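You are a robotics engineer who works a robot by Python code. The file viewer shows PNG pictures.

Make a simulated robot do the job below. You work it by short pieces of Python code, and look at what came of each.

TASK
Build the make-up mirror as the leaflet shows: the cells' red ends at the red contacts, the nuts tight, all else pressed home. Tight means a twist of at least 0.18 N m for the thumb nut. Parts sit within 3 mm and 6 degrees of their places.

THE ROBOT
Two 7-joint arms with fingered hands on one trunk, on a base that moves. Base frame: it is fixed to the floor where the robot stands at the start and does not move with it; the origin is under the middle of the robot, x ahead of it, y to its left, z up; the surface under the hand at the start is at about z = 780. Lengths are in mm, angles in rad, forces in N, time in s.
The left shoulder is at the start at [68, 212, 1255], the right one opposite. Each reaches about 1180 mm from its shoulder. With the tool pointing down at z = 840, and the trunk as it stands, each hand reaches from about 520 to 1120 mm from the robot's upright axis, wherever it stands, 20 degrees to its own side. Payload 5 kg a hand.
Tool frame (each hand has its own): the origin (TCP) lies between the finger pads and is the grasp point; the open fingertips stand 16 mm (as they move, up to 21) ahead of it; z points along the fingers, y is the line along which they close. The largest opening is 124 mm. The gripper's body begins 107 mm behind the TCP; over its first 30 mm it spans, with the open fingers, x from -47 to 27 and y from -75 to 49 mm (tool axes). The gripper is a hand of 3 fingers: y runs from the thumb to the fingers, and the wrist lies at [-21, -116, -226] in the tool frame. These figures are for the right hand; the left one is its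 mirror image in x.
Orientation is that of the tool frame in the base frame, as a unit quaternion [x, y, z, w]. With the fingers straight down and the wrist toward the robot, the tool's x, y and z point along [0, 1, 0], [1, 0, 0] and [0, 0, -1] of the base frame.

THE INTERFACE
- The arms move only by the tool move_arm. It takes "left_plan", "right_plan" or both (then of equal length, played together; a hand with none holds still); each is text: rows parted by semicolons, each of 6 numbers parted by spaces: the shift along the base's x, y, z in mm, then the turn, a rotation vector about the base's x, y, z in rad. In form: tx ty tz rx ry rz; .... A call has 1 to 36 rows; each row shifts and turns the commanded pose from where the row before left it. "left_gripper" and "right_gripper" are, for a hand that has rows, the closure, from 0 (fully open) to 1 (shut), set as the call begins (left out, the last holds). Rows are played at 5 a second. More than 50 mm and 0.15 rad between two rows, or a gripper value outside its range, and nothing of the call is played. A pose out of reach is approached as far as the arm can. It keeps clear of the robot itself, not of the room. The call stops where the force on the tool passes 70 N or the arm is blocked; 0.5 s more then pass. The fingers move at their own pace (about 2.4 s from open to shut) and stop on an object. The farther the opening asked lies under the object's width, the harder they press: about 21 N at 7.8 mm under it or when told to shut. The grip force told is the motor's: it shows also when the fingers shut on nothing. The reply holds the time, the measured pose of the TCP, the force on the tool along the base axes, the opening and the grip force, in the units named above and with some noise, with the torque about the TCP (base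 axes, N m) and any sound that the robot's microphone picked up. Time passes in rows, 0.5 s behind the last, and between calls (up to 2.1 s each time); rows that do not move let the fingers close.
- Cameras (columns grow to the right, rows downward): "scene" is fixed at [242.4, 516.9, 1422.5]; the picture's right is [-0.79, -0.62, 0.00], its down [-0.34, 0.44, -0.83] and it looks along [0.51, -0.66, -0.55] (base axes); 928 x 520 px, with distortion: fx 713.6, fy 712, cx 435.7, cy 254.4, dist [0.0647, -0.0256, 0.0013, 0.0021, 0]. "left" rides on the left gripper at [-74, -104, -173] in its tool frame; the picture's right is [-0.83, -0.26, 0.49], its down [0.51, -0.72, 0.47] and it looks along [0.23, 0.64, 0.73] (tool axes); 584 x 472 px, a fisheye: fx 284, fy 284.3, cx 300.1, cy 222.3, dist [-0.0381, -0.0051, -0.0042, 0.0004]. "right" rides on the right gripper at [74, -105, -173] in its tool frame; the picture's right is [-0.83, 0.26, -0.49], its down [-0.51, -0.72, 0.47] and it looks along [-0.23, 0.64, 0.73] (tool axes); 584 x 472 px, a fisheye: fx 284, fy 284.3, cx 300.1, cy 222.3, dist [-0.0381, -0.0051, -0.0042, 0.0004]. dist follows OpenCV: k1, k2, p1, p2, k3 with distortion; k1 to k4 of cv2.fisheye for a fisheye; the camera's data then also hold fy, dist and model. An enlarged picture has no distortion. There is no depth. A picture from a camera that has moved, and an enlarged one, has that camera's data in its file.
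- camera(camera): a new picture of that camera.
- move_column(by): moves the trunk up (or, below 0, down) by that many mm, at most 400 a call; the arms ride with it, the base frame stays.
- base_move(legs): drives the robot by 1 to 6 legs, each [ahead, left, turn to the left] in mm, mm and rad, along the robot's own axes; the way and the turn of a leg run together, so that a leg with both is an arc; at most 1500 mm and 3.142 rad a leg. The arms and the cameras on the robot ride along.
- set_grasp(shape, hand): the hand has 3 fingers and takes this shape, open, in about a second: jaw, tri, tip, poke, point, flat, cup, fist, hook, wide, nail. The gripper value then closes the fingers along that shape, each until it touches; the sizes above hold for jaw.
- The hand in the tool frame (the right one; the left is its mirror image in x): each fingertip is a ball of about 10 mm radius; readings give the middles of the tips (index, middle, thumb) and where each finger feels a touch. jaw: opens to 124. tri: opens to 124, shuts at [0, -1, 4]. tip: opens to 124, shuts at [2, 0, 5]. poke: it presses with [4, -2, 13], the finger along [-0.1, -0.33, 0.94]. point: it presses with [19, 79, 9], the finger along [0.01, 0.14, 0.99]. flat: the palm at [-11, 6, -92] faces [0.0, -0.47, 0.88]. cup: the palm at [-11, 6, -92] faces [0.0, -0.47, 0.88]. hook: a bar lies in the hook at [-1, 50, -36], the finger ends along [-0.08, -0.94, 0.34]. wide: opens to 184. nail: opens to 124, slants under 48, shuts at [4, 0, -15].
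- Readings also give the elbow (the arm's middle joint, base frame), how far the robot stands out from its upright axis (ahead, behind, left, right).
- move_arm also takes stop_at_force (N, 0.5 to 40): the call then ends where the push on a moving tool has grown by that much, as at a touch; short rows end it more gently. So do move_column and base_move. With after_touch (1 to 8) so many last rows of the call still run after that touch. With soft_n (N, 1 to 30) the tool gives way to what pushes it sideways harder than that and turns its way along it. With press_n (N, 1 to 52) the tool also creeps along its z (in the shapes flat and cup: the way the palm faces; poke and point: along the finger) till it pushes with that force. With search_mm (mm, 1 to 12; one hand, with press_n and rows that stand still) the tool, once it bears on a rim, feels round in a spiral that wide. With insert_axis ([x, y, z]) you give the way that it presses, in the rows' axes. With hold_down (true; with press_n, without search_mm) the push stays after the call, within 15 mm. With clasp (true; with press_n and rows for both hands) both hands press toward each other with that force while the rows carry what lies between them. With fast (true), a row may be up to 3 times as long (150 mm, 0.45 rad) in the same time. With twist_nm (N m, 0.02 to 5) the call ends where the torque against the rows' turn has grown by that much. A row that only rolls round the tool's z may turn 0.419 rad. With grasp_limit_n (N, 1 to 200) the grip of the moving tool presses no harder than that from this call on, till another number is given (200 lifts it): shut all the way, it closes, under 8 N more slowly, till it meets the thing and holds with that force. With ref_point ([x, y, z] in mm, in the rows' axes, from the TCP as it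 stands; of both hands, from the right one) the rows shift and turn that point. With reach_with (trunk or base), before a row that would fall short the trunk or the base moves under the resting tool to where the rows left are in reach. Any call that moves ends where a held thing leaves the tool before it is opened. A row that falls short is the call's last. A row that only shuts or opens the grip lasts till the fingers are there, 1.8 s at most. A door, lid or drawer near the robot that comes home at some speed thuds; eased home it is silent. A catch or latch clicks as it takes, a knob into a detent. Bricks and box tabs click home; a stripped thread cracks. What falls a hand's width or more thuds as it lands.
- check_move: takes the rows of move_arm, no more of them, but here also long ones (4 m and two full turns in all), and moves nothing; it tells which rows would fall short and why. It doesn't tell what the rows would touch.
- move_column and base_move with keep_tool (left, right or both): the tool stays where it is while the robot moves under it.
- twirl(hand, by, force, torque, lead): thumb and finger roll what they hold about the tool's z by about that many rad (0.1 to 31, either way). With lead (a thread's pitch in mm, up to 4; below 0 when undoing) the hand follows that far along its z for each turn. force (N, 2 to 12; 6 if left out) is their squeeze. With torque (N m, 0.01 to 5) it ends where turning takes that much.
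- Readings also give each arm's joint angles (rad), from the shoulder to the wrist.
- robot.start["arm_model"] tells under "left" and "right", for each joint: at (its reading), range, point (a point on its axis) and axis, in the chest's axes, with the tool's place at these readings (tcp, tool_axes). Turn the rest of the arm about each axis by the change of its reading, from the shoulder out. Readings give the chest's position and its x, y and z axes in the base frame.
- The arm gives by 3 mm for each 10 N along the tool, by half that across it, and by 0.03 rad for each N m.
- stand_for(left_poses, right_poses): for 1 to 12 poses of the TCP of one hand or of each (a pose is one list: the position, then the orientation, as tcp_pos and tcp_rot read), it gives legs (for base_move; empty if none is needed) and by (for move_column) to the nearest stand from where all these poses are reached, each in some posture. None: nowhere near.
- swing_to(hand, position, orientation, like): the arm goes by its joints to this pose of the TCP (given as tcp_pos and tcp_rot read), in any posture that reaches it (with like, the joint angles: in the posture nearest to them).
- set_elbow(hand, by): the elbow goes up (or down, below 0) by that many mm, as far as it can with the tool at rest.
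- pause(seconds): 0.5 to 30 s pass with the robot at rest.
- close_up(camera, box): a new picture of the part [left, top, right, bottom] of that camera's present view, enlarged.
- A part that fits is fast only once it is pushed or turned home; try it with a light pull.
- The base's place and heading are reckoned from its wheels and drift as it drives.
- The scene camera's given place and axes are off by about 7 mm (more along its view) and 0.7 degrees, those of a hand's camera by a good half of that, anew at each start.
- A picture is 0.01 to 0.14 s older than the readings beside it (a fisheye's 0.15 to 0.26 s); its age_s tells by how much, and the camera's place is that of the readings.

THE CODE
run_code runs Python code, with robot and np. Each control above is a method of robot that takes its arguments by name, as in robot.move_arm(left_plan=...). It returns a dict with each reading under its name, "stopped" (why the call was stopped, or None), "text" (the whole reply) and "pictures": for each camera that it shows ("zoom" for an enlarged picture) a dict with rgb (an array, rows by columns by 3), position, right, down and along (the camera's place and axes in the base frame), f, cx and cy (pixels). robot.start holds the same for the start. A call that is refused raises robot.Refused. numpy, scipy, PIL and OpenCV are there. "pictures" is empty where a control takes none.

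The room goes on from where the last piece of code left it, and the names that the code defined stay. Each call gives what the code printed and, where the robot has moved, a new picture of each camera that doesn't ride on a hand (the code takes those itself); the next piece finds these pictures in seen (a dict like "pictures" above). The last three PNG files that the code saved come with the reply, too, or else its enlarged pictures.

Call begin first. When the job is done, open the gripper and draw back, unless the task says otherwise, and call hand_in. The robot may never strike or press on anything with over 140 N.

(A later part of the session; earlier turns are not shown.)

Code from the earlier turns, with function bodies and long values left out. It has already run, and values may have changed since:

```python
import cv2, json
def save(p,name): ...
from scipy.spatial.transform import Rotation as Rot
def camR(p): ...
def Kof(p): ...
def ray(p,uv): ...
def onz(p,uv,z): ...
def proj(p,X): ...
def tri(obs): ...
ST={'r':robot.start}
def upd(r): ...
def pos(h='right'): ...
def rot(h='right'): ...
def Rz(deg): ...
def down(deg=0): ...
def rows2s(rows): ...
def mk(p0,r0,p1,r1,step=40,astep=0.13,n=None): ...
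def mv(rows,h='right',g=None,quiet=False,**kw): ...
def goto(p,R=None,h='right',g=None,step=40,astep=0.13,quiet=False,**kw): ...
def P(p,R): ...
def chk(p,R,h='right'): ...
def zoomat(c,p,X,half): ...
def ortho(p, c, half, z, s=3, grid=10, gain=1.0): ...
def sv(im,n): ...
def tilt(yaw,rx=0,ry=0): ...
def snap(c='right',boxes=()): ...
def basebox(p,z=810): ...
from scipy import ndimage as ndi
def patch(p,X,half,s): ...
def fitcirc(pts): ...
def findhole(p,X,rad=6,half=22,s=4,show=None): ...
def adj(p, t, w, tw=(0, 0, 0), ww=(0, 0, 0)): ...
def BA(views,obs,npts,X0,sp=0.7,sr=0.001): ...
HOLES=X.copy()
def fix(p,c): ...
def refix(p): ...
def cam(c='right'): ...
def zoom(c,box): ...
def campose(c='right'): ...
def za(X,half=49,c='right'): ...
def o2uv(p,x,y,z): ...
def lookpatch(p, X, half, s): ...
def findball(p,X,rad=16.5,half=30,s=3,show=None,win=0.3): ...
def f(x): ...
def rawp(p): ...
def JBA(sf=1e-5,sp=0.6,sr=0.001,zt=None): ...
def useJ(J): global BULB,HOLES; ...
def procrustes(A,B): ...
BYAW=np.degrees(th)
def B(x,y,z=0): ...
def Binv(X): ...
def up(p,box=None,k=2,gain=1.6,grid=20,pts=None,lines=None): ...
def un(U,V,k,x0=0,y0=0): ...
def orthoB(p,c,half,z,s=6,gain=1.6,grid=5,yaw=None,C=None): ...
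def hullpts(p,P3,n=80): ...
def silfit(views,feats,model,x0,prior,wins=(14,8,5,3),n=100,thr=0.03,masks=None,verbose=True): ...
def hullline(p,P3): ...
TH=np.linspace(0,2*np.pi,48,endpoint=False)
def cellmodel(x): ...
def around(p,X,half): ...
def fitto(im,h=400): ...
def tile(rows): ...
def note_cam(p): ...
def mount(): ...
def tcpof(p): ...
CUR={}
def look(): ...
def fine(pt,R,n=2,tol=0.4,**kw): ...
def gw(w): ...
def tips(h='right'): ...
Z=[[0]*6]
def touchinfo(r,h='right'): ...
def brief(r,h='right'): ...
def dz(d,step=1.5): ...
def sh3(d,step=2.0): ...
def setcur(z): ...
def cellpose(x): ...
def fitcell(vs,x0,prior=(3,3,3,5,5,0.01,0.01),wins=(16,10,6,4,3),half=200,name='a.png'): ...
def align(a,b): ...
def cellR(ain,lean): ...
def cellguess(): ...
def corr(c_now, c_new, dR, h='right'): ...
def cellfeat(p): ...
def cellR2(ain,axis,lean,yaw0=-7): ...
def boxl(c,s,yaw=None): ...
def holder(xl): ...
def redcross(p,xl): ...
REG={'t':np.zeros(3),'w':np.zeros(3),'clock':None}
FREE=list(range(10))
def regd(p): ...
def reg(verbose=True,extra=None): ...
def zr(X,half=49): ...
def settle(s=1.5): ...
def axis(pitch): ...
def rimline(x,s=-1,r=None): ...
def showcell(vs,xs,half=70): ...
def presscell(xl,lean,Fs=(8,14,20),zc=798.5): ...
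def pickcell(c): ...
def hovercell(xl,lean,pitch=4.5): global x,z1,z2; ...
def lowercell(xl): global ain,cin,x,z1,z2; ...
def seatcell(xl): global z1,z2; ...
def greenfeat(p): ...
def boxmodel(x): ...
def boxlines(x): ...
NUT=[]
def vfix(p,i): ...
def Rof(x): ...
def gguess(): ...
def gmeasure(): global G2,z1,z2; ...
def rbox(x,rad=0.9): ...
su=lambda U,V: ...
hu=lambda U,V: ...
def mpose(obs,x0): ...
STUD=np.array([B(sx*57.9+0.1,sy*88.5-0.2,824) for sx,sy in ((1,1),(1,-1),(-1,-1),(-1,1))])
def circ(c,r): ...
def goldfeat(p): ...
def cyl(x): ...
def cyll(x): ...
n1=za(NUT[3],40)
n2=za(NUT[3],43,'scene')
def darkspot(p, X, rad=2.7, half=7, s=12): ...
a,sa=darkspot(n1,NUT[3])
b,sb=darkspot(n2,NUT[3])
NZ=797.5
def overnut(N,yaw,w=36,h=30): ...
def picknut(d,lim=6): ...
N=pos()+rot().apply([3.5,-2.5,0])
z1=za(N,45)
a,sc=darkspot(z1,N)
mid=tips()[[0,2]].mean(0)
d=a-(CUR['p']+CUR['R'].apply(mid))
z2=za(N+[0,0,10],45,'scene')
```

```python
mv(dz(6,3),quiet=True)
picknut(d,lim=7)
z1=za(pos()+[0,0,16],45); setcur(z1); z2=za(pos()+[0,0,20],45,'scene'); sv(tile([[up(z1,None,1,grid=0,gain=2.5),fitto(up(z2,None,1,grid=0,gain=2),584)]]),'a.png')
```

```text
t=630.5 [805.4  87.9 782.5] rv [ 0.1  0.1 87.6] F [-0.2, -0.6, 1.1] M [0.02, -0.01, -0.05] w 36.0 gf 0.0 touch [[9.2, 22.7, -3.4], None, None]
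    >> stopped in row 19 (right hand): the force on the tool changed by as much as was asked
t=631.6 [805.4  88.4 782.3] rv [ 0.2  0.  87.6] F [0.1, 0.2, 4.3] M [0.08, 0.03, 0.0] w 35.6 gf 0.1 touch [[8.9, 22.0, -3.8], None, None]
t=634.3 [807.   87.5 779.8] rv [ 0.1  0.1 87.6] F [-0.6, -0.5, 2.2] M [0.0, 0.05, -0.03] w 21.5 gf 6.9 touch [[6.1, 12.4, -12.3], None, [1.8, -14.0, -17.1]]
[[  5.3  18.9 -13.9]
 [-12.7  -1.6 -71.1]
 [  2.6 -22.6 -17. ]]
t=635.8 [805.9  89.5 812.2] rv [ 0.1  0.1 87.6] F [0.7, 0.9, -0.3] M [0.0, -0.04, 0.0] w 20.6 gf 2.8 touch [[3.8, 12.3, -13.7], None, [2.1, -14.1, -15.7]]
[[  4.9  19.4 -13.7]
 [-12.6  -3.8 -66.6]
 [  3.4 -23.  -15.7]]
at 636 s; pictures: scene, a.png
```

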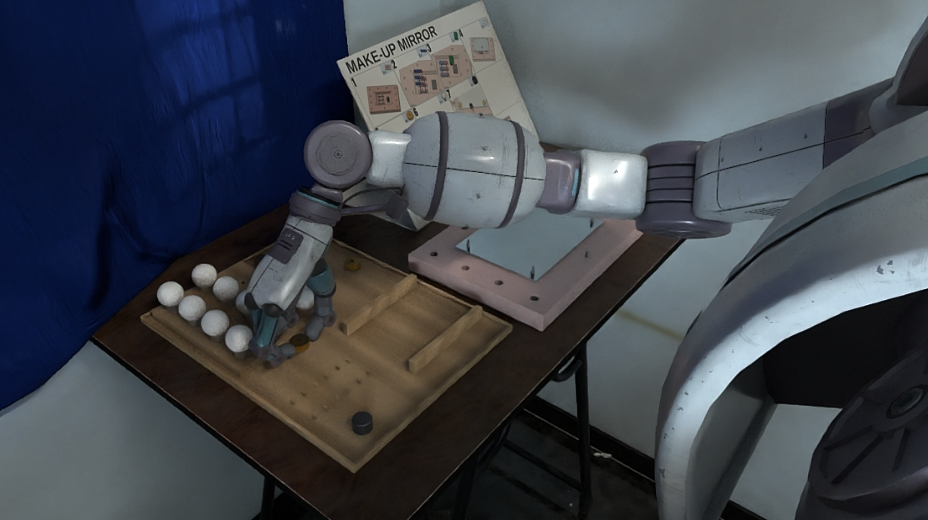

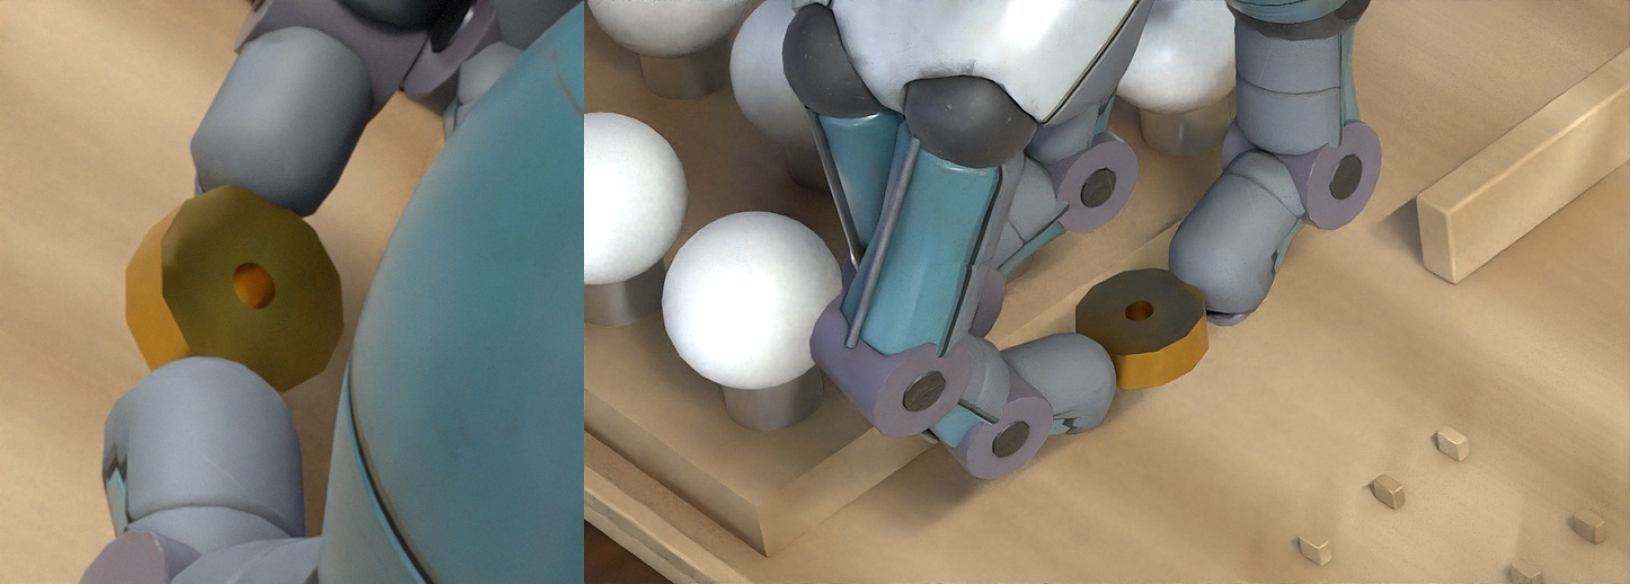

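```python
nin=np.array([3.8,-1.0,-17.5]); nax=np.array([0,0,-1.])  # top centre and up axis of the nut in tool axes
def nutmodel(x,r=12.7,h=9.3):
    R=Rot.from_rotvec(np.radians([x[3],x[4],0]))
    return R.apply(np.vstack([np.c_[r*np.cos(TH),r*np.sin(TH),np.full(48,-d)] for d in (0,h)]))+x[:3]
def nutlines(x):
    R=Rot.from_rotvec(np.radians([x[3],x[4],0])); P_=nutmodel(x)
    return [np.vstack([P_[:48],P_[:1]]),np.vstack([P_[48:],P_[48:49]]),R.apply(circ([0,0,0],2.75))+x[:3]]
def nutguess():
    a=CUR['R'].apply(nax); w=np.degrees(align([0,0,1],a).as_rotvec()); return np.r_[CUR['p']+CUR['R'].apply(nin),w[:2]]
def nutfeat(p):
    f=p['rgb'].astype(float)+3; r_,g_,b_=f[...,0],f[...,1],f[...,2]
    return ndi.gaussian_filter(np.clip(((g_-b_)/(g_+b_)-0.02)/0.25,0,1),0.8)
def hovernut(j,yaw):
    Rt=down(yaw); T=np.r_[STUD[j][:2],824+13+7]
    goto([pos()[0],pos()[1],880],None,step=15,quiet=True)
    goto(T+[0,0,50]-Rt.apply(nin),Rt,step=25,astep=0.1,quiet=True); goto(T-Rt.apply(nin),Rt,step=10,quiet=True); settle(2.5); brief(ST['r'])
def measnut(x0=None):
    global z1,z2,xn
    p=reg(); g=nutguess(); z1=zr(g[:3]-[0,0,8],40); z2=za(g[:3]-[0,0,10],43,'scene'); print('guess',Binv(g[:3]),g[3:])
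    xn=silfit([z1,z2],[nutfeat(z1),nutfeat(z2)],nutmodel,g,[3,3,3,8,8],wins=(24,16,10,6,4),n=160,thr=0.06); print(Binv(xn[:3]),xn[3:])
    shownut()
def shownut():
    L=nutlines(xn)+[circ(s,1.2) for s in STUD]
    sv(tile([[fitto(up(z1,around(z1,xn[:3]-[0,0,6],190),2,grid=0,gain=2.2,lines=L),760),fitto(up(z2,around(z2,xn[:3]-[0,0,14],130),3,grid=0,gain=2.2,lines=L),760)]]),'a.png')
hovernut(3,65); measnut()
```

```text
t=644.7 [ 653.8 -232.   825.6] rv [-0.2  0.2 65. ] F [0.2, 0.7, 0.3] M [0.05, 0.02, 0.03] w 21.0 gf 3.5 touch [[3.5, 11.4, -15.1], None, [2.0, -14.5, -16.5]]
  reg [3, 4] [0.7  1.11 0.79] [ 0.01 -0.01  0.  ] rms 0.02
guess [-56.36  89.2  843.54] [-0.41 -0.08]
fit [ 650.5  -232.77  841.41    1.26    2.34] n [112, 127] medres 1.22
[-56.23  86.6  841.41] [1.26 2.34]
at 645 s; pictures: scene, a.png
```

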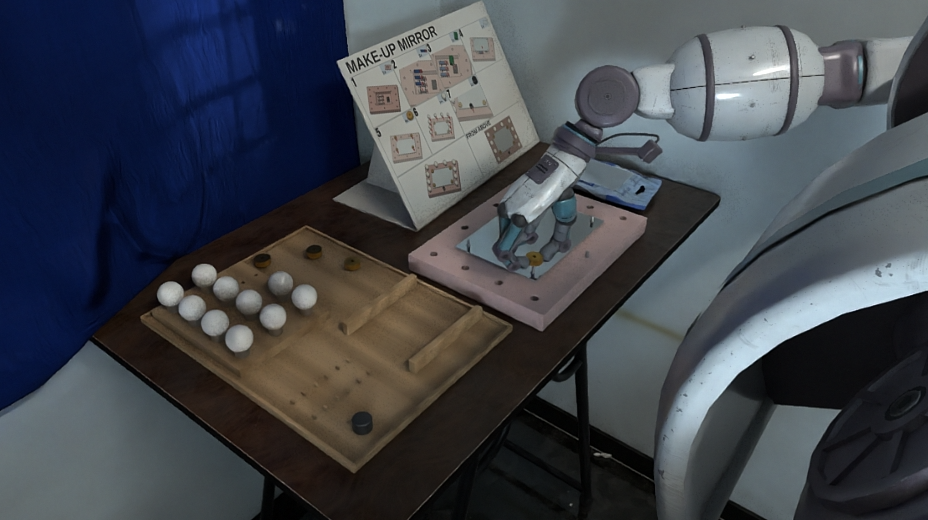

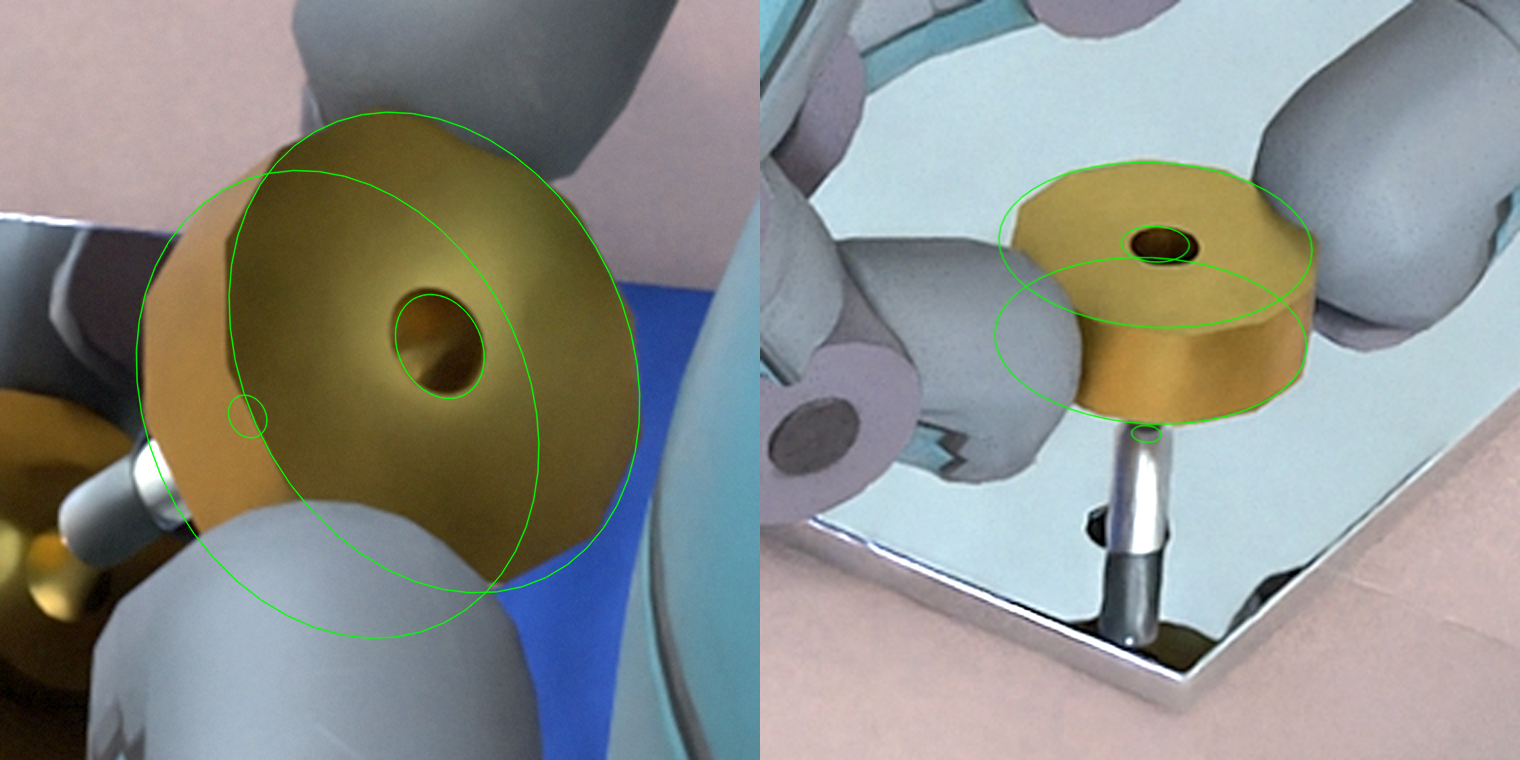

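```python
def ringfit(p,X,rad,search=3.0,s=14,R=None):
    # best place of a circle's edge (any polarity) near X on the plane z=X[2]
    im,xs,ys=patch(p,np.array(X,float),rad+search+2,s); g=ndi.gaussian_filter(np.log(im.astype(np.float32)+10),(2,2,0))
    gy=np.gradient(g,axis=0); gx=np.gradient(g,axis=1); n=im.shape[0]; c0=(n-1)/2; best=None
    th=np.linspace(0,2*np.pi,48,endpoint=False); offs=np.arange(-search*s,search*s+1,1.0); OU,OV=np.meshgrid(offs,offs)
    sc=np.zeros(OU.shape)
    for t_ in th:
        d=np.sqrt(np.abs(gx*np.cos(t_)+gy*np.sin(t_)).sum(2))
        sc+=ndi.map_coordinates(d,[c0+OV+rad*s*np.sin(t_),c0+OU+rad*s*np.cos(t_)],order=1)
    i=np.unravel_index(sc.argmax(),sc.shape)
    return np.array([X[0]-OV[i]/s,X[1]-OU[i]/s,X[2]]),sc.max()/np.median(sc)
def studl(s):
    return [hullline(z1,cyl([s[0],s[1],822.5,2.45,19]))]
def borefit():
    global xn
    a,sa=ringfit(z1,xn[:3],2.75); b,sb=ringfit(z2,xn[:3],2.75)
    X,e=tri([(z1,proj(z1,a)),(z2,proj(z2,b))]); print('bore',Binv(X),'err',np.array(e),round(sa,1),round(sb,1))
    xn=np.r_[X,xn[3:]]
def shownut(j):
    s=STUD[j]; L=lambda p:nutlines(xn)+[hullline(p,cyl([s[0],s[1],822.5,2.45,19]))]
    m=(xn[:3]+s-[0,0,15])/2
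    sv(tile([[fitto(up(z1,around(z1,m,215),2,grid=0,gain=2.2,lines=L(z1)),760),fitto(up(z2,around(z2,m,130),3,grid=0,gain=2.2,lines=L(z2)),760)]]),'a.png')
borefit(); shownut(3); print(Binv(STUD[3]))
```

```text
bore [-56.95  86.67 841.79] err [0.27 0.27] 3.4 4.9
[-57.8  88.3 824. ]
at 645 s; pictures: a.png
```

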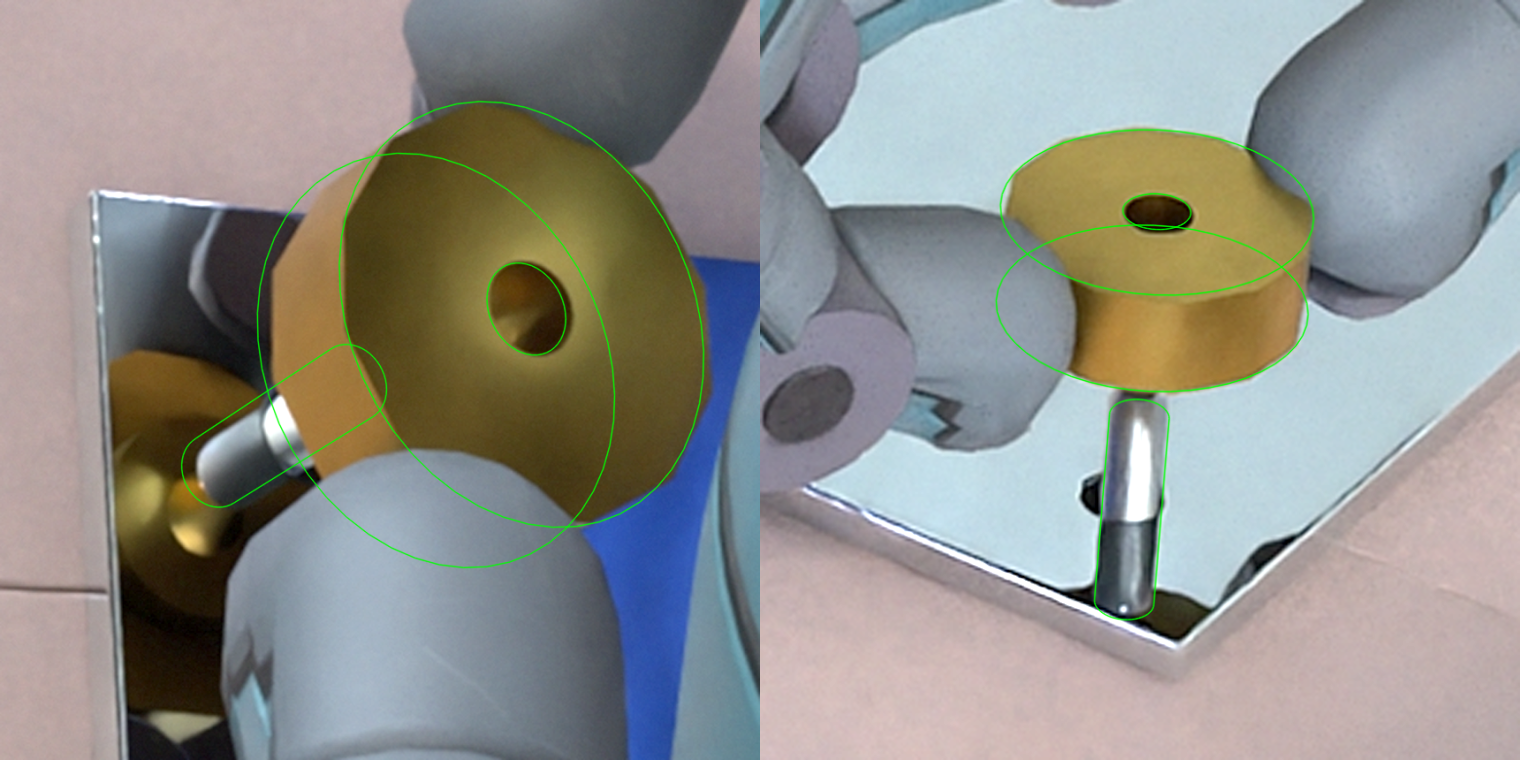

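```python
import inspect
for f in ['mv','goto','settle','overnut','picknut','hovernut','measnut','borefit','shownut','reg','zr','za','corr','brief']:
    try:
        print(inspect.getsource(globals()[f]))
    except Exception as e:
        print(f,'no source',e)
print(pos(),rot(),xn,Binv(xn))
```

```text
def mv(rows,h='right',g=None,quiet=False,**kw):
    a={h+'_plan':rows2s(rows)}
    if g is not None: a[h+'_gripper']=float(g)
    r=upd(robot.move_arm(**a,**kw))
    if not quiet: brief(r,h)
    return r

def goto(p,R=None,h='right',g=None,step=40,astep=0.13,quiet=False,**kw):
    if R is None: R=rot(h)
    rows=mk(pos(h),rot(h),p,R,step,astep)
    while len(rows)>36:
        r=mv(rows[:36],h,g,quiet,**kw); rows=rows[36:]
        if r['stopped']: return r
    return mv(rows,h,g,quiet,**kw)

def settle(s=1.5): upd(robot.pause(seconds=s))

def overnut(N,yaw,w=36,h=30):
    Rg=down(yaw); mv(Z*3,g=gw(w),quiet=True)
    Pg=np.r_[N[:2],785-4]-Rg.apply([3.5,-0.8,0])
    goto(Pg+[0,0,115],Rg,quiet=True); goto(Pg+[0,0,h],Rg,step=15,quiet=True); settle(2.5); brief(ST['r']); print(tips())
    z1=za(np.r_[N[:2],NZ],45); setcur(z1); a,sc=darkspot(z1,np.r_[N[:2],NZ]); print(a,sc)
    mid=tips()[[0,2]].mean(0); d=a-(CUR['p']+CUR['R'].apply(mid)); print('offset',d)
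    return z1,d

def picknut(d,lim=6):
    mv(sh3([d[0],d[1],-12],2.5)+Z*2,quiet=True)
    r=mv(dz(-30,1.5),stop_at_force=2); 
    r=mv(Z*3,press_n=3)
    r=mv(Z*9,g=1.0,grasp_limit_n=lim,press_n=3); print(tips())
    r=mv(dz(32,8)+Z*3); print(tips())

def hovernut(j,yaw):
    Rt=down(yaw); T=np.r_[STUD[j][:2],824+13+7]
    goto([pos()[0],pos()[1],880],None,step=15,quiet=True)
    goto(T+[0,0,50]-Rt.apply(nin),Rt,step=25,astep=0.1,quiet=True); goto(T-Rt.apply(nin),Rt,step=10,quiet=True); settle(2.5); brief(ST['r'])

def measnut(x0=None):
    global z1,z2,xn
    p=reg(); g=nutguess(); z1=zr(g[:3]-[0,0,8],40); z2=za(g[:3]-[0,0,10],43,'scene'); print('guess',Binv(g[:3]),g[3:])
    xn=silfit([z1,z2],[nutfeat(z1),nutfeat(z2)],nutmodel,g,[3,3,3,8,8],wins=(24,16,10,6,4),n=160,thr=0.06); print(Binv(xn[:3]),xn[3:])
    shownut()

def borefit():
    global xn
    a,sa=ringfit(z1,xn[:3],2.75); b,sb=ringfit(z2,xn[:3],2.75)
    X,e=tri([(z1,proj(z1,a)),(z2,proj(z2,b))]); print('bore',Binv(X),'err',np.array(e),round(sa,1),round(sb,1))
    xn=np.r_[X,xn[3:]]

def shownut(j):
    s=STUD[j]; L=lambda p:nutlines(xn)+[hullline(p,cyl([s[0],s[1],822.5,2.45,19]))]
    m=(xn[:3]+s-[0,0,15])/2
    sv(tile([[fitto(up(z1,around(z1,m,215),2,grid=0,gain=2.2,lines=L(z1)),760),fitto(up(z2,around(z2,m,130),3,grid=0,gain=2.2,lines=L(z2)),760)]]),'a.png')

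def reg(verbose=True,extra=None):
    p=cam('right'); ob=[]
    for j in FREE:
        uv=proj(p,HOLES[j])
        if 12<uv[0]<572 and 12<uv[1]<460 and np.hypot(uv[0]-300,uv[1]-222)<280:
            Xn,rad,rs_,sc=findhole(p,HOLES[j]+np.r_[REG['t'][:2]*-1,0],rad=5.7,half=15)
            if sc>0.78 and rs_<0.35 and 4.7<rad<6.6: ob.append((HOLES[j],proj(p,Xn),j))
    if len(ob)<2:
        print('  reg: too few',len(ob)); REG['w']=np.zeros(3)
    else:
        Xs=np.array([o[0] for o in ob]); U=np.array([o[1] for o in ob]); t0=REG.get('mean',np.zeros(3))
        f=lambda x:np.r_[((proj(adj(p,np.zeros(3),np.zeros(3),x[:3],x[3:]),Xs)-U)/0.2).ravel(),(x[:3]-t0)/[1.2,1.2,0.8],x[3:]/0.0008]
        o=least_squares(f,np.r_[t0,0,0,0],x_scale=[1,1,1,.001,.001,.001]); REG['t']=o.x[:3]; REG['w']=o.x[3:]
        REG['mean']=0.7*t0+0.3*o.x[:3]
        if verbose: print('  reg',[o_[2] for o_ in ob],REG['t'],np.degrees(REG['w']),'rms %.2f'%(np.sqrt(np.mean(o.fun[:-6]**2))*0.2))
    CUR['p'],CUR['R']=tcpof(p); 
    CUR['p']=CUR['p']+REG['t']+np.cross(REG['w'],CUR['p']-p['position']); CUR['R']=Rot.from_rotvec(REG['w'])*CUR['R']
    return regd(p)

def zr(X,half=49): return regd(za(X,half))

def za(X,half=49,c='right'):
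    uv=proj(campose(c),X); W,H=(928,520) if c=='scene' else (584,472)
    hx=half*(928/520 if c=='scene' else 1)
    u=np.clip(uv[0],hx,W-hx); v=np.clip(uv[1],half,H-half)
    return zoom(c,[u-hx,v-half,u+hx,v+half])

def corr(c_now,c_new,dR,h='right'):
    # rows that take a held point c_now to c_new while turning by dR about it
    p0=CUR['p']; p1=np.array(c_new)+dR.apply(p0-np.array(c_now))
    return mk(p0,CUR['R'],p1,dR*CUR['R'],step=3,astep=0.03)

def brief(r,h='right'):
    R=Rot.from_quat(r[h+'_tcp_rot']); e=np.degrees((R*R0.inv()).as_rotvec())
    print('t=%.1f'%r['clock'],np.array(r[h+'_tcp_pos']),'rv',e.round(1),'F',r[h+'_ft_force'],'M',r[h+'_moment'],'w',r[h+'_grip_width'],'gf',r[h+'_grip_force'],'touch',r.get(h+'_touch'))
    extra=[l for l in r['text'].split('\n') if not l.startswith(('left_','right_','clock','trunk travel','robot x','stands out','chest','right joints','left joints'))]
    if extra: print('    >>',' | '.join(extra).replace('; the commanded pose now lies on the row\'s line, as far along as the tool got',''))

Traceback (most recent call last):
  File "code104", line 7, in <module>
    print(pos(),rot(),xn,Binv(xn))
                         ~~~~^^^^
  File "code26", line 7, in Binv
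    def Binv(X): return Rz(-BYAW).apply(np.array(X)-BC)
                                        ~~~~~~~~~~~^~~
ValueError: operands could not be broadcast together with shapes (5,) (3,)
at 645 s; pictures: none, as the robot has not moved
```

```python
def measnut(j):
    global z1,z2,xn
    p=reg(); g=nutguess(); z1=zr(g[:3]-[0,0,8],40); z2=za(g[:3]-[0,0,10],43,'scene'); print('guess',Binv(g[:3]),g[3:])
    xn=silfit([z1,z2],[nutfeat(z1),nutfeat(z2)],nutmodel,g,[3,3,3,8,8],wins=(24,16,10,6,4),n=160,thr=0.06); print(Binv(xn[:3]),xn[3:])
    borefit(); shownut(j)
print(nin,nax); measnut(3); brief(ST['r'])
```

```text
[  3.8  -1.  -17.5] [ 0.  0. -1.]
  reg [3, 4] [0.58 1.   0.95] [ 0.01  0.   -0.03] rms 0.12
guess [-56.5   89.05 843.67] [-0.41 -0.06]
fit [ 650.43 -232.87  841.38    1.45    2.09] n [113, 127] medres 1.08
[-56.3   86.51 841.38] [1.45 2.09]
bore [-56.89  86.61 841.68] err [0.27 0.27] 3.4 4.9
t=644.7 [ 653.8 -232.   825.6] rv [-0.2  0.2 65. ] F [0.2, 0.7, 0.3] M [0.05, 0.02, 0.03] w 21.0 gf 3.5 touch [[3.5, 11.4, -15.1], None, [2.0, -14.5, -16.5]]
at 645 s; pictures: a.png
```

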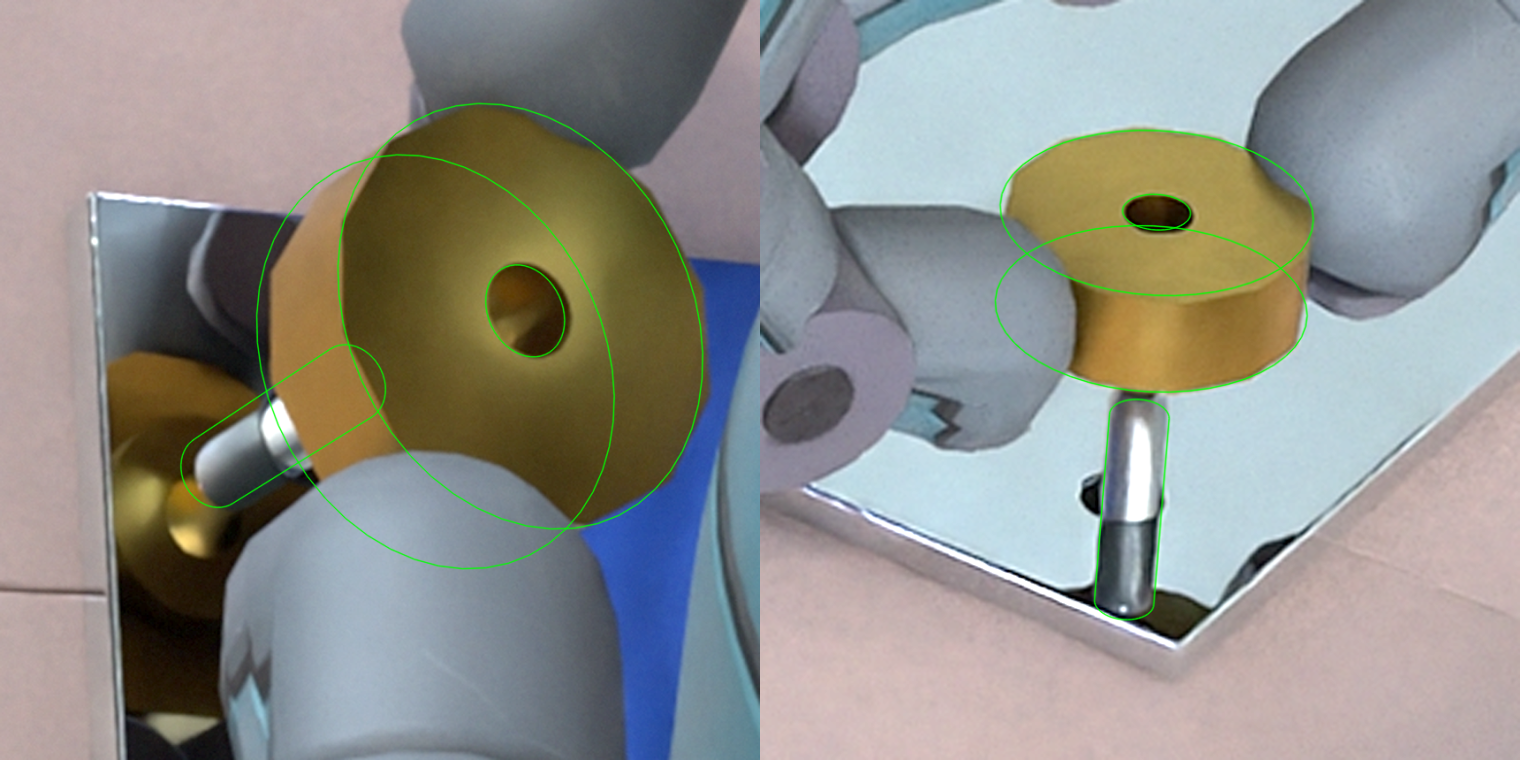

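```python
d=Rz(BYAW).apply([-0.65,1.55,0])
mv(sh3(d+[0,0,-1],0.8)+Z*4); settle(1.5); measnut(3)
```

```text
t=646.2 [ 653.2 -231.   824.1] rv [-0.2  0.2 65. ] F [-0.3, 0.6, -1.2] M [0.0, -0.01, 0.03] w 21.0 gf 2.5 touch [[3.8, 10.8, -15.1], None, [1.9, -14.1, -16.1]]
  reg: too few 1
guess [-56.04  89.41 844.02] [-0.37 -0.07]
fit [ 652.29 -231.21  839.5     0.06    1.29] n [121, 85] medres 1.62
[-54.47  88.2  839.5 ] [0.06 1.29]
bore [-56.01  87.59 840.38] err [0.81 0.81] 3.2 5.6
at 648 s; pictures: scene, a.png
```

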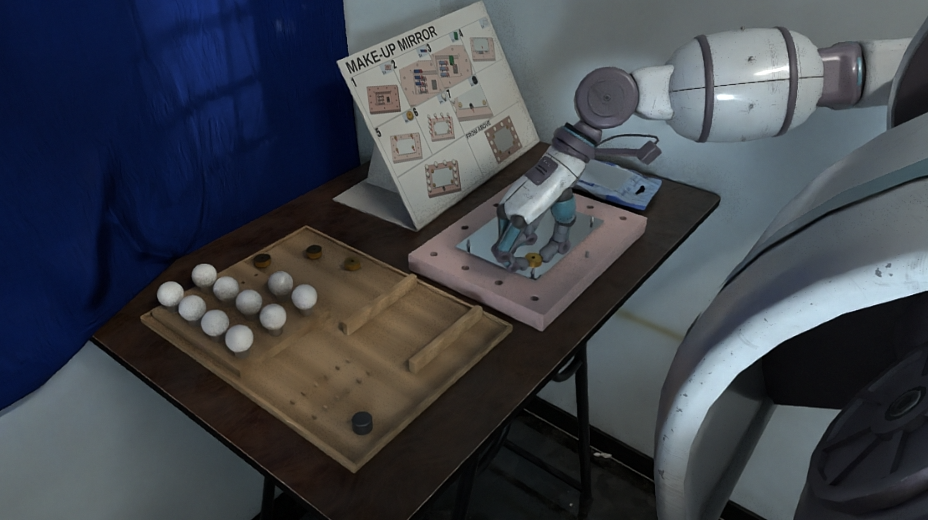

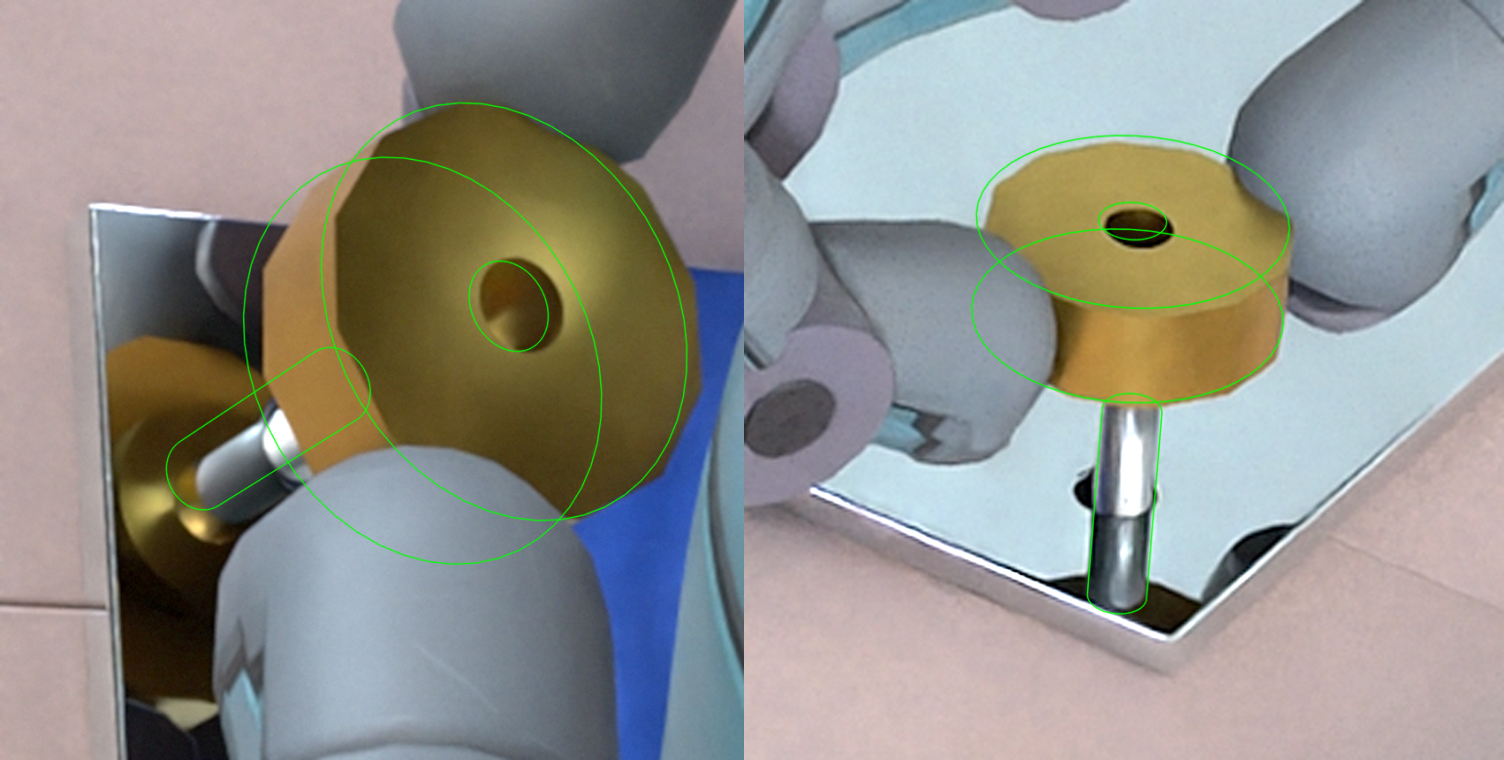

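```python
p=cam('right')
for j in FREE:
    uv=proj(p,HOLES[j])
    if 12<uv[0]<572 and 12<uv[1]<460:
        print(j,uv,findhole(p,HOLES[j]+np.r_[REG['t'][:2]*-1,0],rad=5.7,half=15)[1:])
sv(up(p,[0,0,584,472],2,gain=1.5,grid=0,pts=HOLES),'b.png') if True else None
measnut(3)
```

```text
0 [397.04 253.27] (np.float64(5.011122258418357), np.float64(0.5199515921300311), 0.3295321762561798)
1 [359.91 247.66] (np.float64(5.934712932087405), np.float64(0.6242667893320943), 0.33752015233039856)
2 [311.32 239.9 ] (np.float64(5.209959760361169), np.float64(0.8417277666084879), 0.19554567337036133)
3 [250.4  229.81] (np.float64(5.673984797110213), np.float64(0.17059884613458598), 0.9088762402534485)
4 [416.92 326.83] (np.float64(5.101307553060478), np.float64(0.3106085893327908), 0.8801411390304565)
5 [427.42 400.99] (np.float64(5.586449597341155), np.float64(0.30004947216613953), 0.8992711305618286)
  reg [3, 4, 5] [ 0.69  2.42 -0.9 ] [-0.01 -0.    0.05] rms 0.12
guess [-56.02  90.92 842.17] [-0.38 -0.07]
fit [ 650.44 -231.31  840.38    2.04    1.57] n [98, 127] medres 0.99
[-56.31  88.07 840.38] [2.04 1.57]
bore [-56.87  88.37 840.71] err [0.27 0.27] 3.5 4.8
at 648 s; pictures: b.png, a.png
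```

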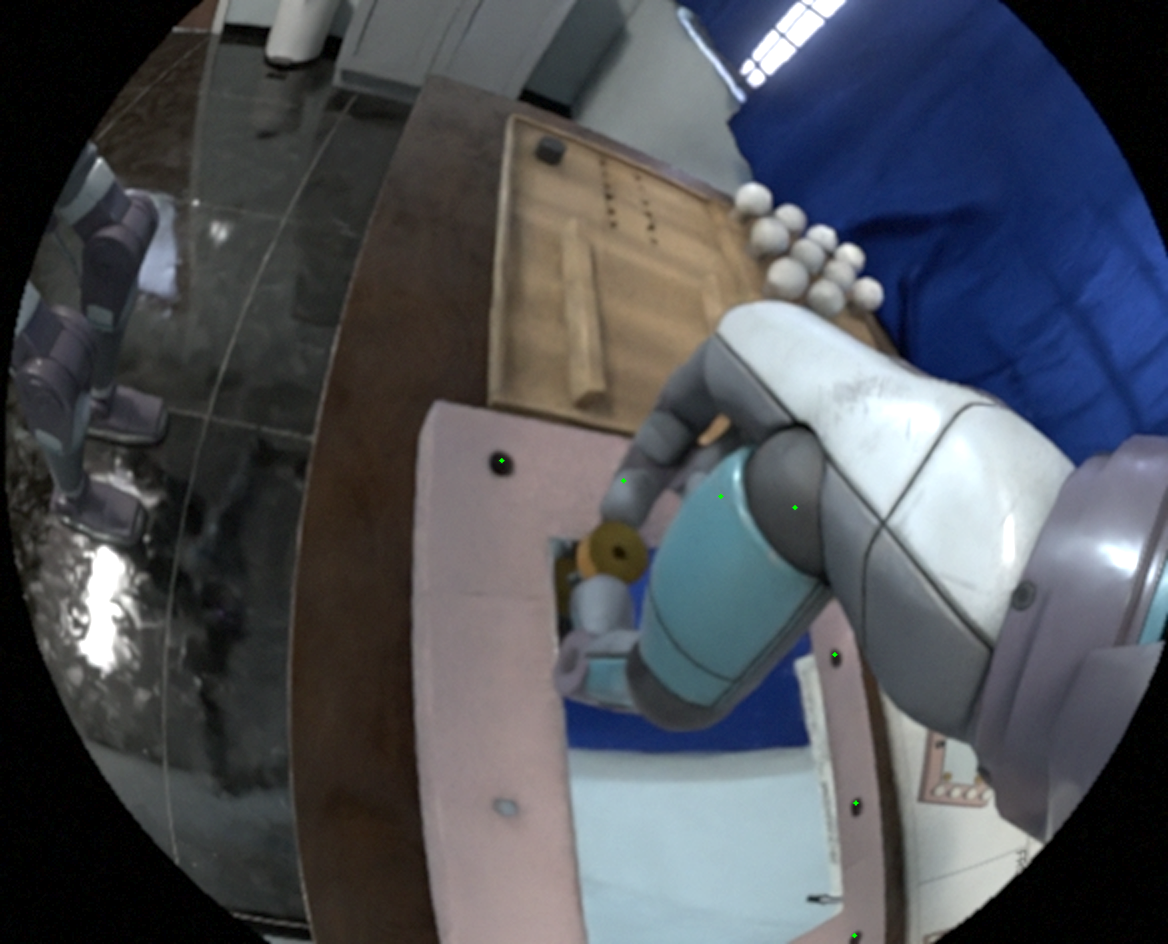

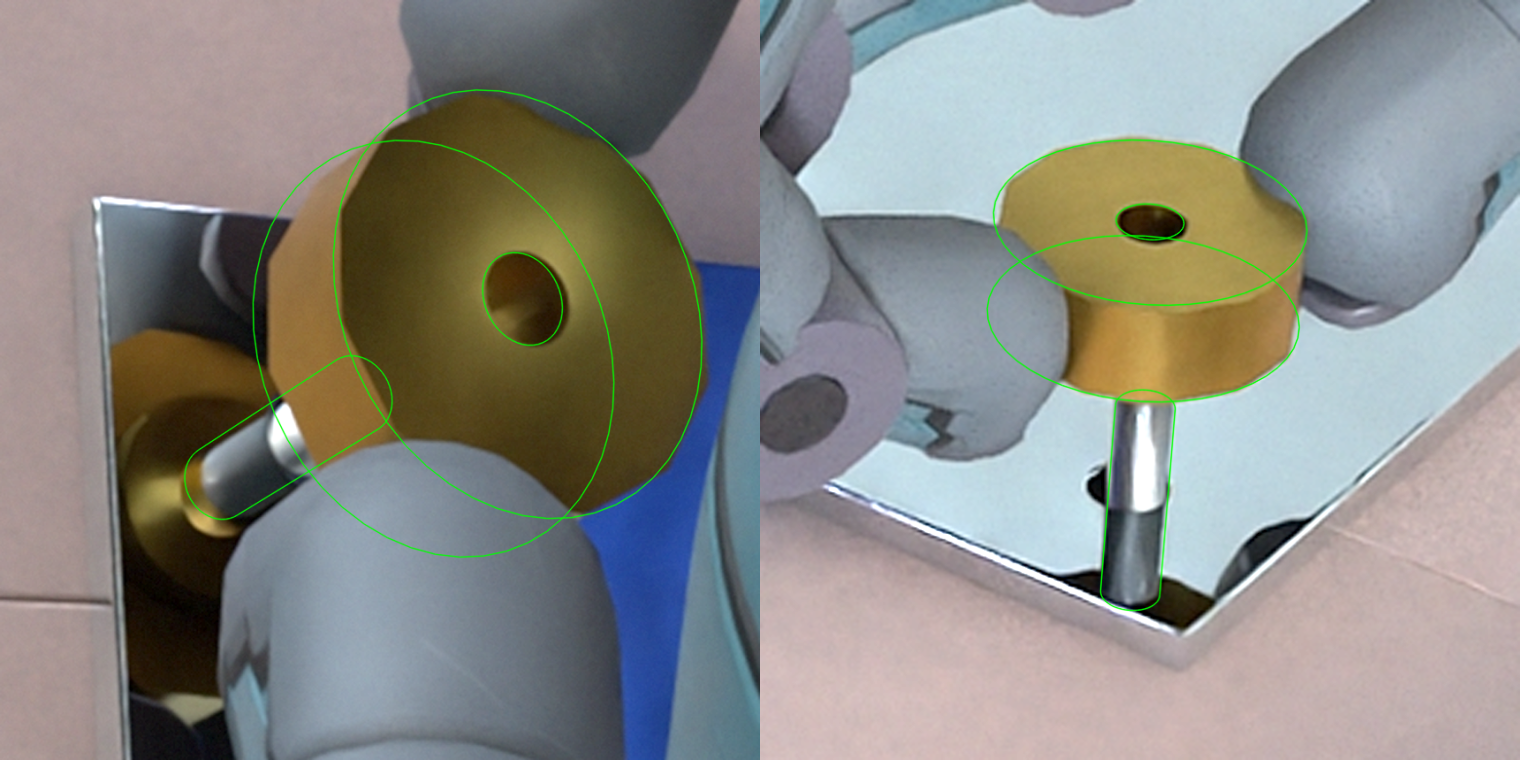

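```python
d=Rz(BYAW).apply([-0.6,-0.2,0])
mv(sh3(d+[0,0,-1],0.8)+Z*2)
r=mv(dz(-9,0.6),stop_at_force=2.0); settle(1); brief(ST['r']); measnut(3)
```

```text
t=648.6 [ 654.3 -230.7  823.6] rv [-0.2  0.2 65. ] F [0.0, -0.1, -0.4] M [0.01, 0.03, -0.01] w 21.0 gf 3.3 touch [[4.4, 11.1, -15.0], None, [2.3, -14.2, -16.1]]
t=652.3 [ 652.4 -230.5  814. ] rv [-0.2  0.2 65. ] F [0.5, 0.2, -0.4] M [0.01, 0.0, -0.02] w 20.2 gf 3.0 touch [[4.7, 11.9, -13.8], None, [0.8, -14.4, -15.7]]
    >> stopped in row 15 (right hand): the force on the tool changed by as much as was asked
t=653.3 [ 652.4 -230.5  814. ] rv [-0.2  0.2 65. ] F [0.3, -0.2, -1.0] M [0.01, 0.0, 0.0] w 20.2 gf 3.0 touch [[4.2, 12.4, -13.5], None, [1.0, -13.5, -15.8]]
  reg [3, 4] [0.79 1.68 0.51] [-0.01 -0.03  0.04] rms 0.17
guess [-57.52  90.68 832.59] [-0.38 -0.08]
fit [ 649.7  -231.35  829.79    1.82    0.64] n [88, 127] medres 0.88
[-57.06  88.01 829.79] [1.82 0.64]
bore [-57.36  88.23 830.17] err [0.27 0.27] 3.8 4.7
at 653 s; pictures: scene, a.png
```

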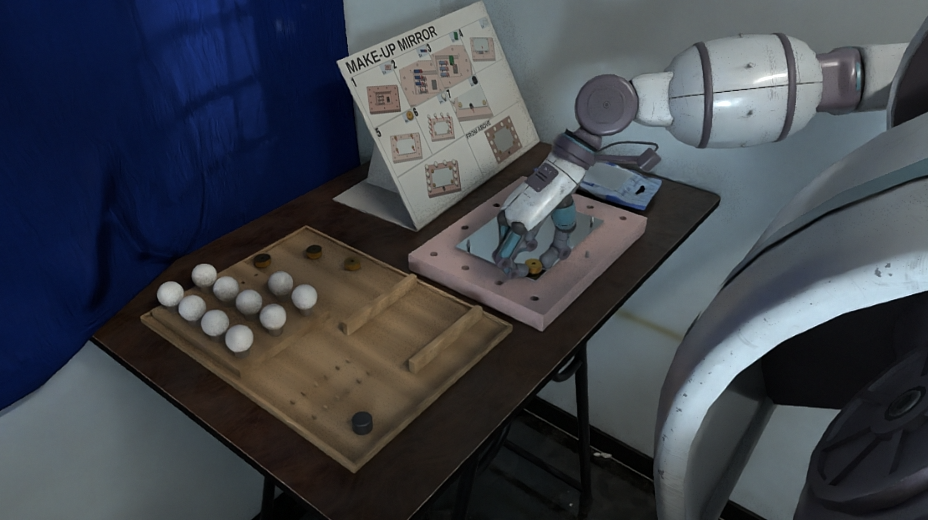

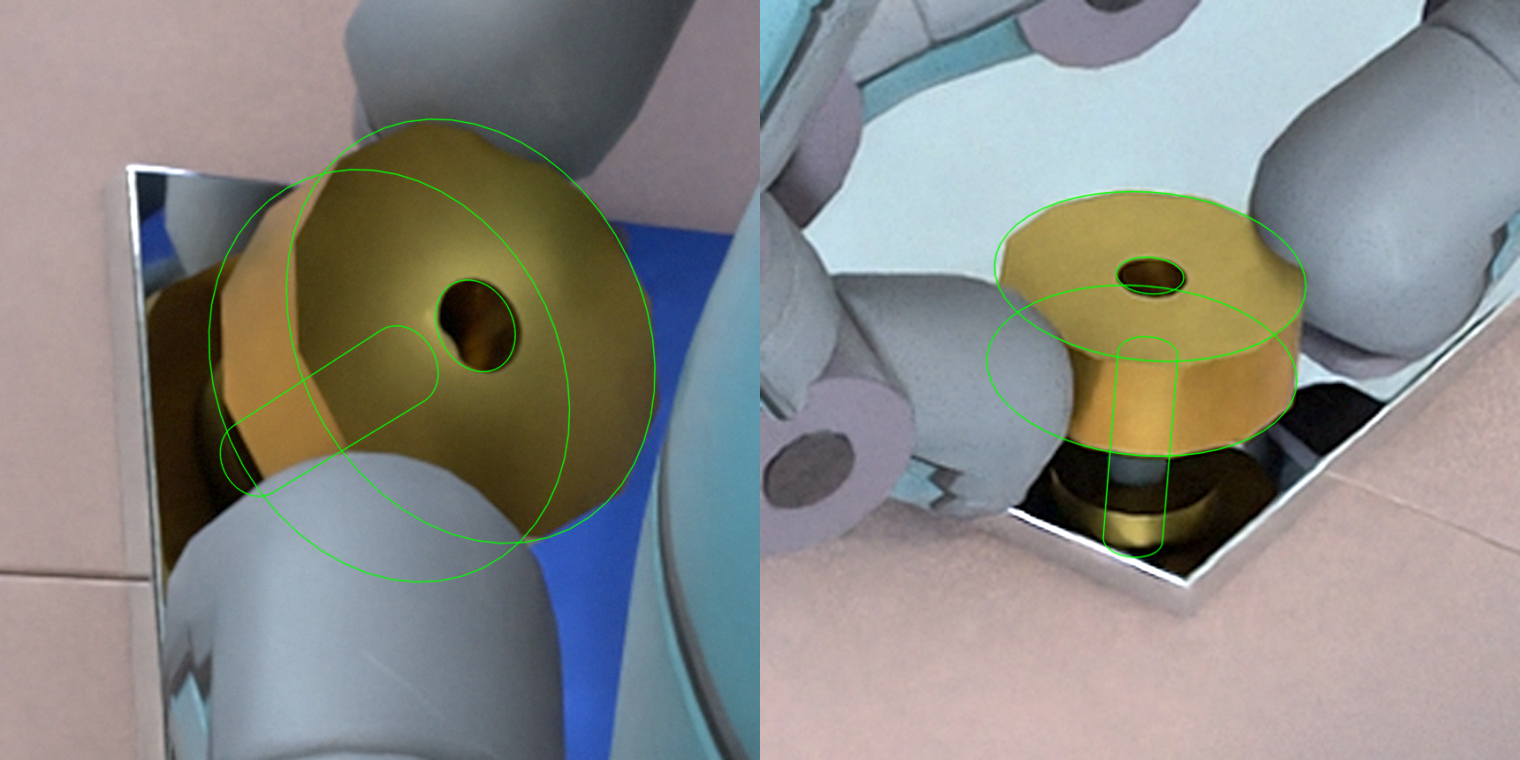

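```python
r=mv(Z*6,press_n=2.0); 
z2=za(xn[:3]-[0,0,8],30,'scene'); b,sb=ringfit(z2,xn[:3],2.75)
def nuttop(j,z,guess):
    # height of the bore top on the stud's axis, from the scene view
    b,sb=ringfit(z,np.r_[STUD[j][:2],guess],2.75); o,dv=z['position'],b-z['position']; dv=dv/np.linalg.norm(dv)
    t=np.dot(STUD[j][:2]-o[:2],dv[:2])/np.dot(dv[:2],dv[:2]); X=o+t*dv
    return X[2],np.linalg.norm(X[:2]-STUD[j][:2]),sb
print(nuttop(3,z2,830)); sv(up(z2,[0,0,928,520],1,gain=2.2,grid=0),'a.png')
```

```text
t=654.9 [ 654.1 -230.9  813.5] rv [-0.2  0.2 65. ] F [1.0, 0.4, 2.2] M [-0.01, 0.02, 0.0] w 19.8 gf 2.9 touch [[2.8, 12.1, -14.2], None, [2.0, -14.5, -17.4]]
(np.float64(830.1786383955698), np.float64(0.024137274947247784), np.float64(5.107997276728891))
at 655 s; pictures: scene, a.png
```

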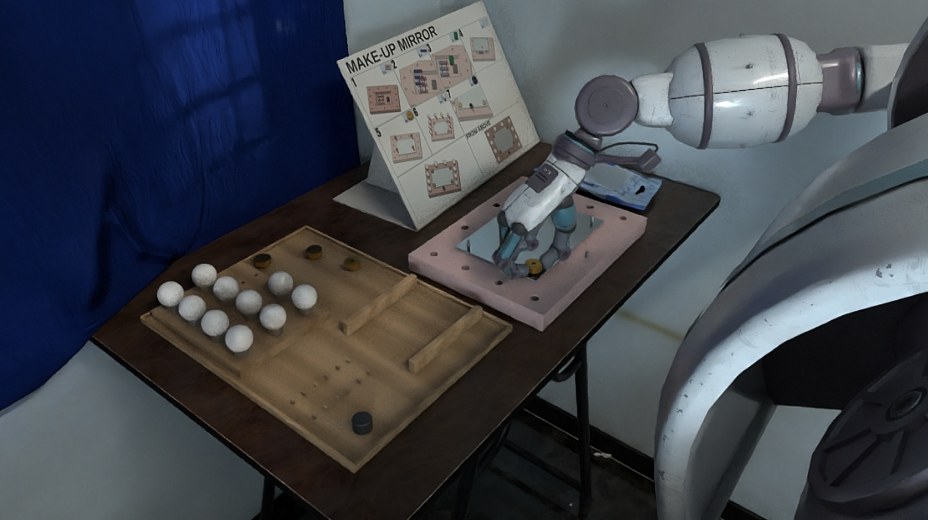

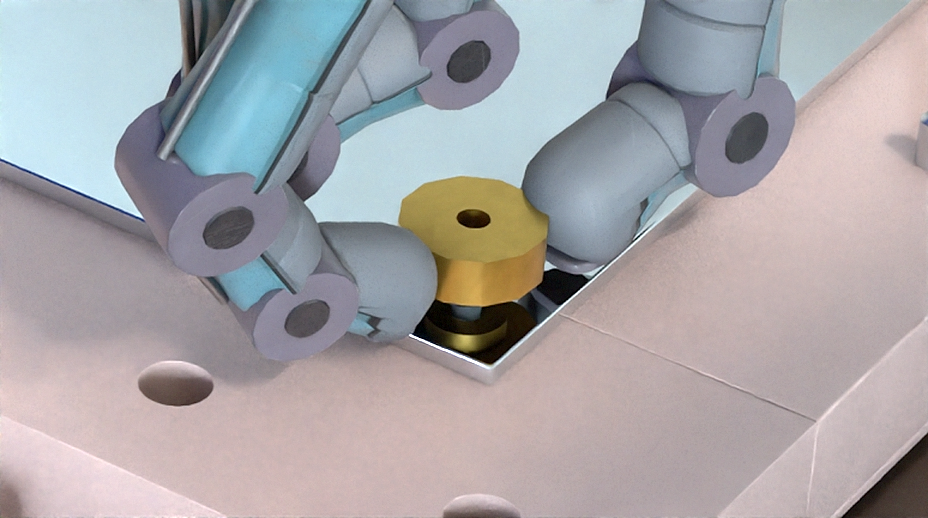

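```python
r=upd(robot.twirl(hand='right',by=6.28,lead=0.8,force=6,torque=0.2)); brief(r); print(tips())
def shownt(j,guess,name='a.png'):
    z=za(np.r_[STUD[j][:2],822],30,'scene'); o=nuttop(j,z,guess); print('nut top %.2f off %.2f sc %.1f'%o); sv(up(z,[0,0,928,520],1,gain=2.2,grid=0),name); return o[0]
h=shownt(3,829.5)
```

```text
t=679.3 [ 653.1 -231.1  812.9] rv [-0.2  0.2 65. ] F [0.0, -0.5, 0.2] M [0.01, 0.03, 0.03] w 27.7 gf 0.0 touch None
    >> fingers rolled: 6.248 | strokes: 12
[[ 10.2  23.2 -14.5]
 [-13.2  -3.1 -57.6]
 [ -2.4 -24.8 -16.9]]
nut top 829.01 off 0.05 sc 5.2
at 679 s; pictures: scene, a.png
```

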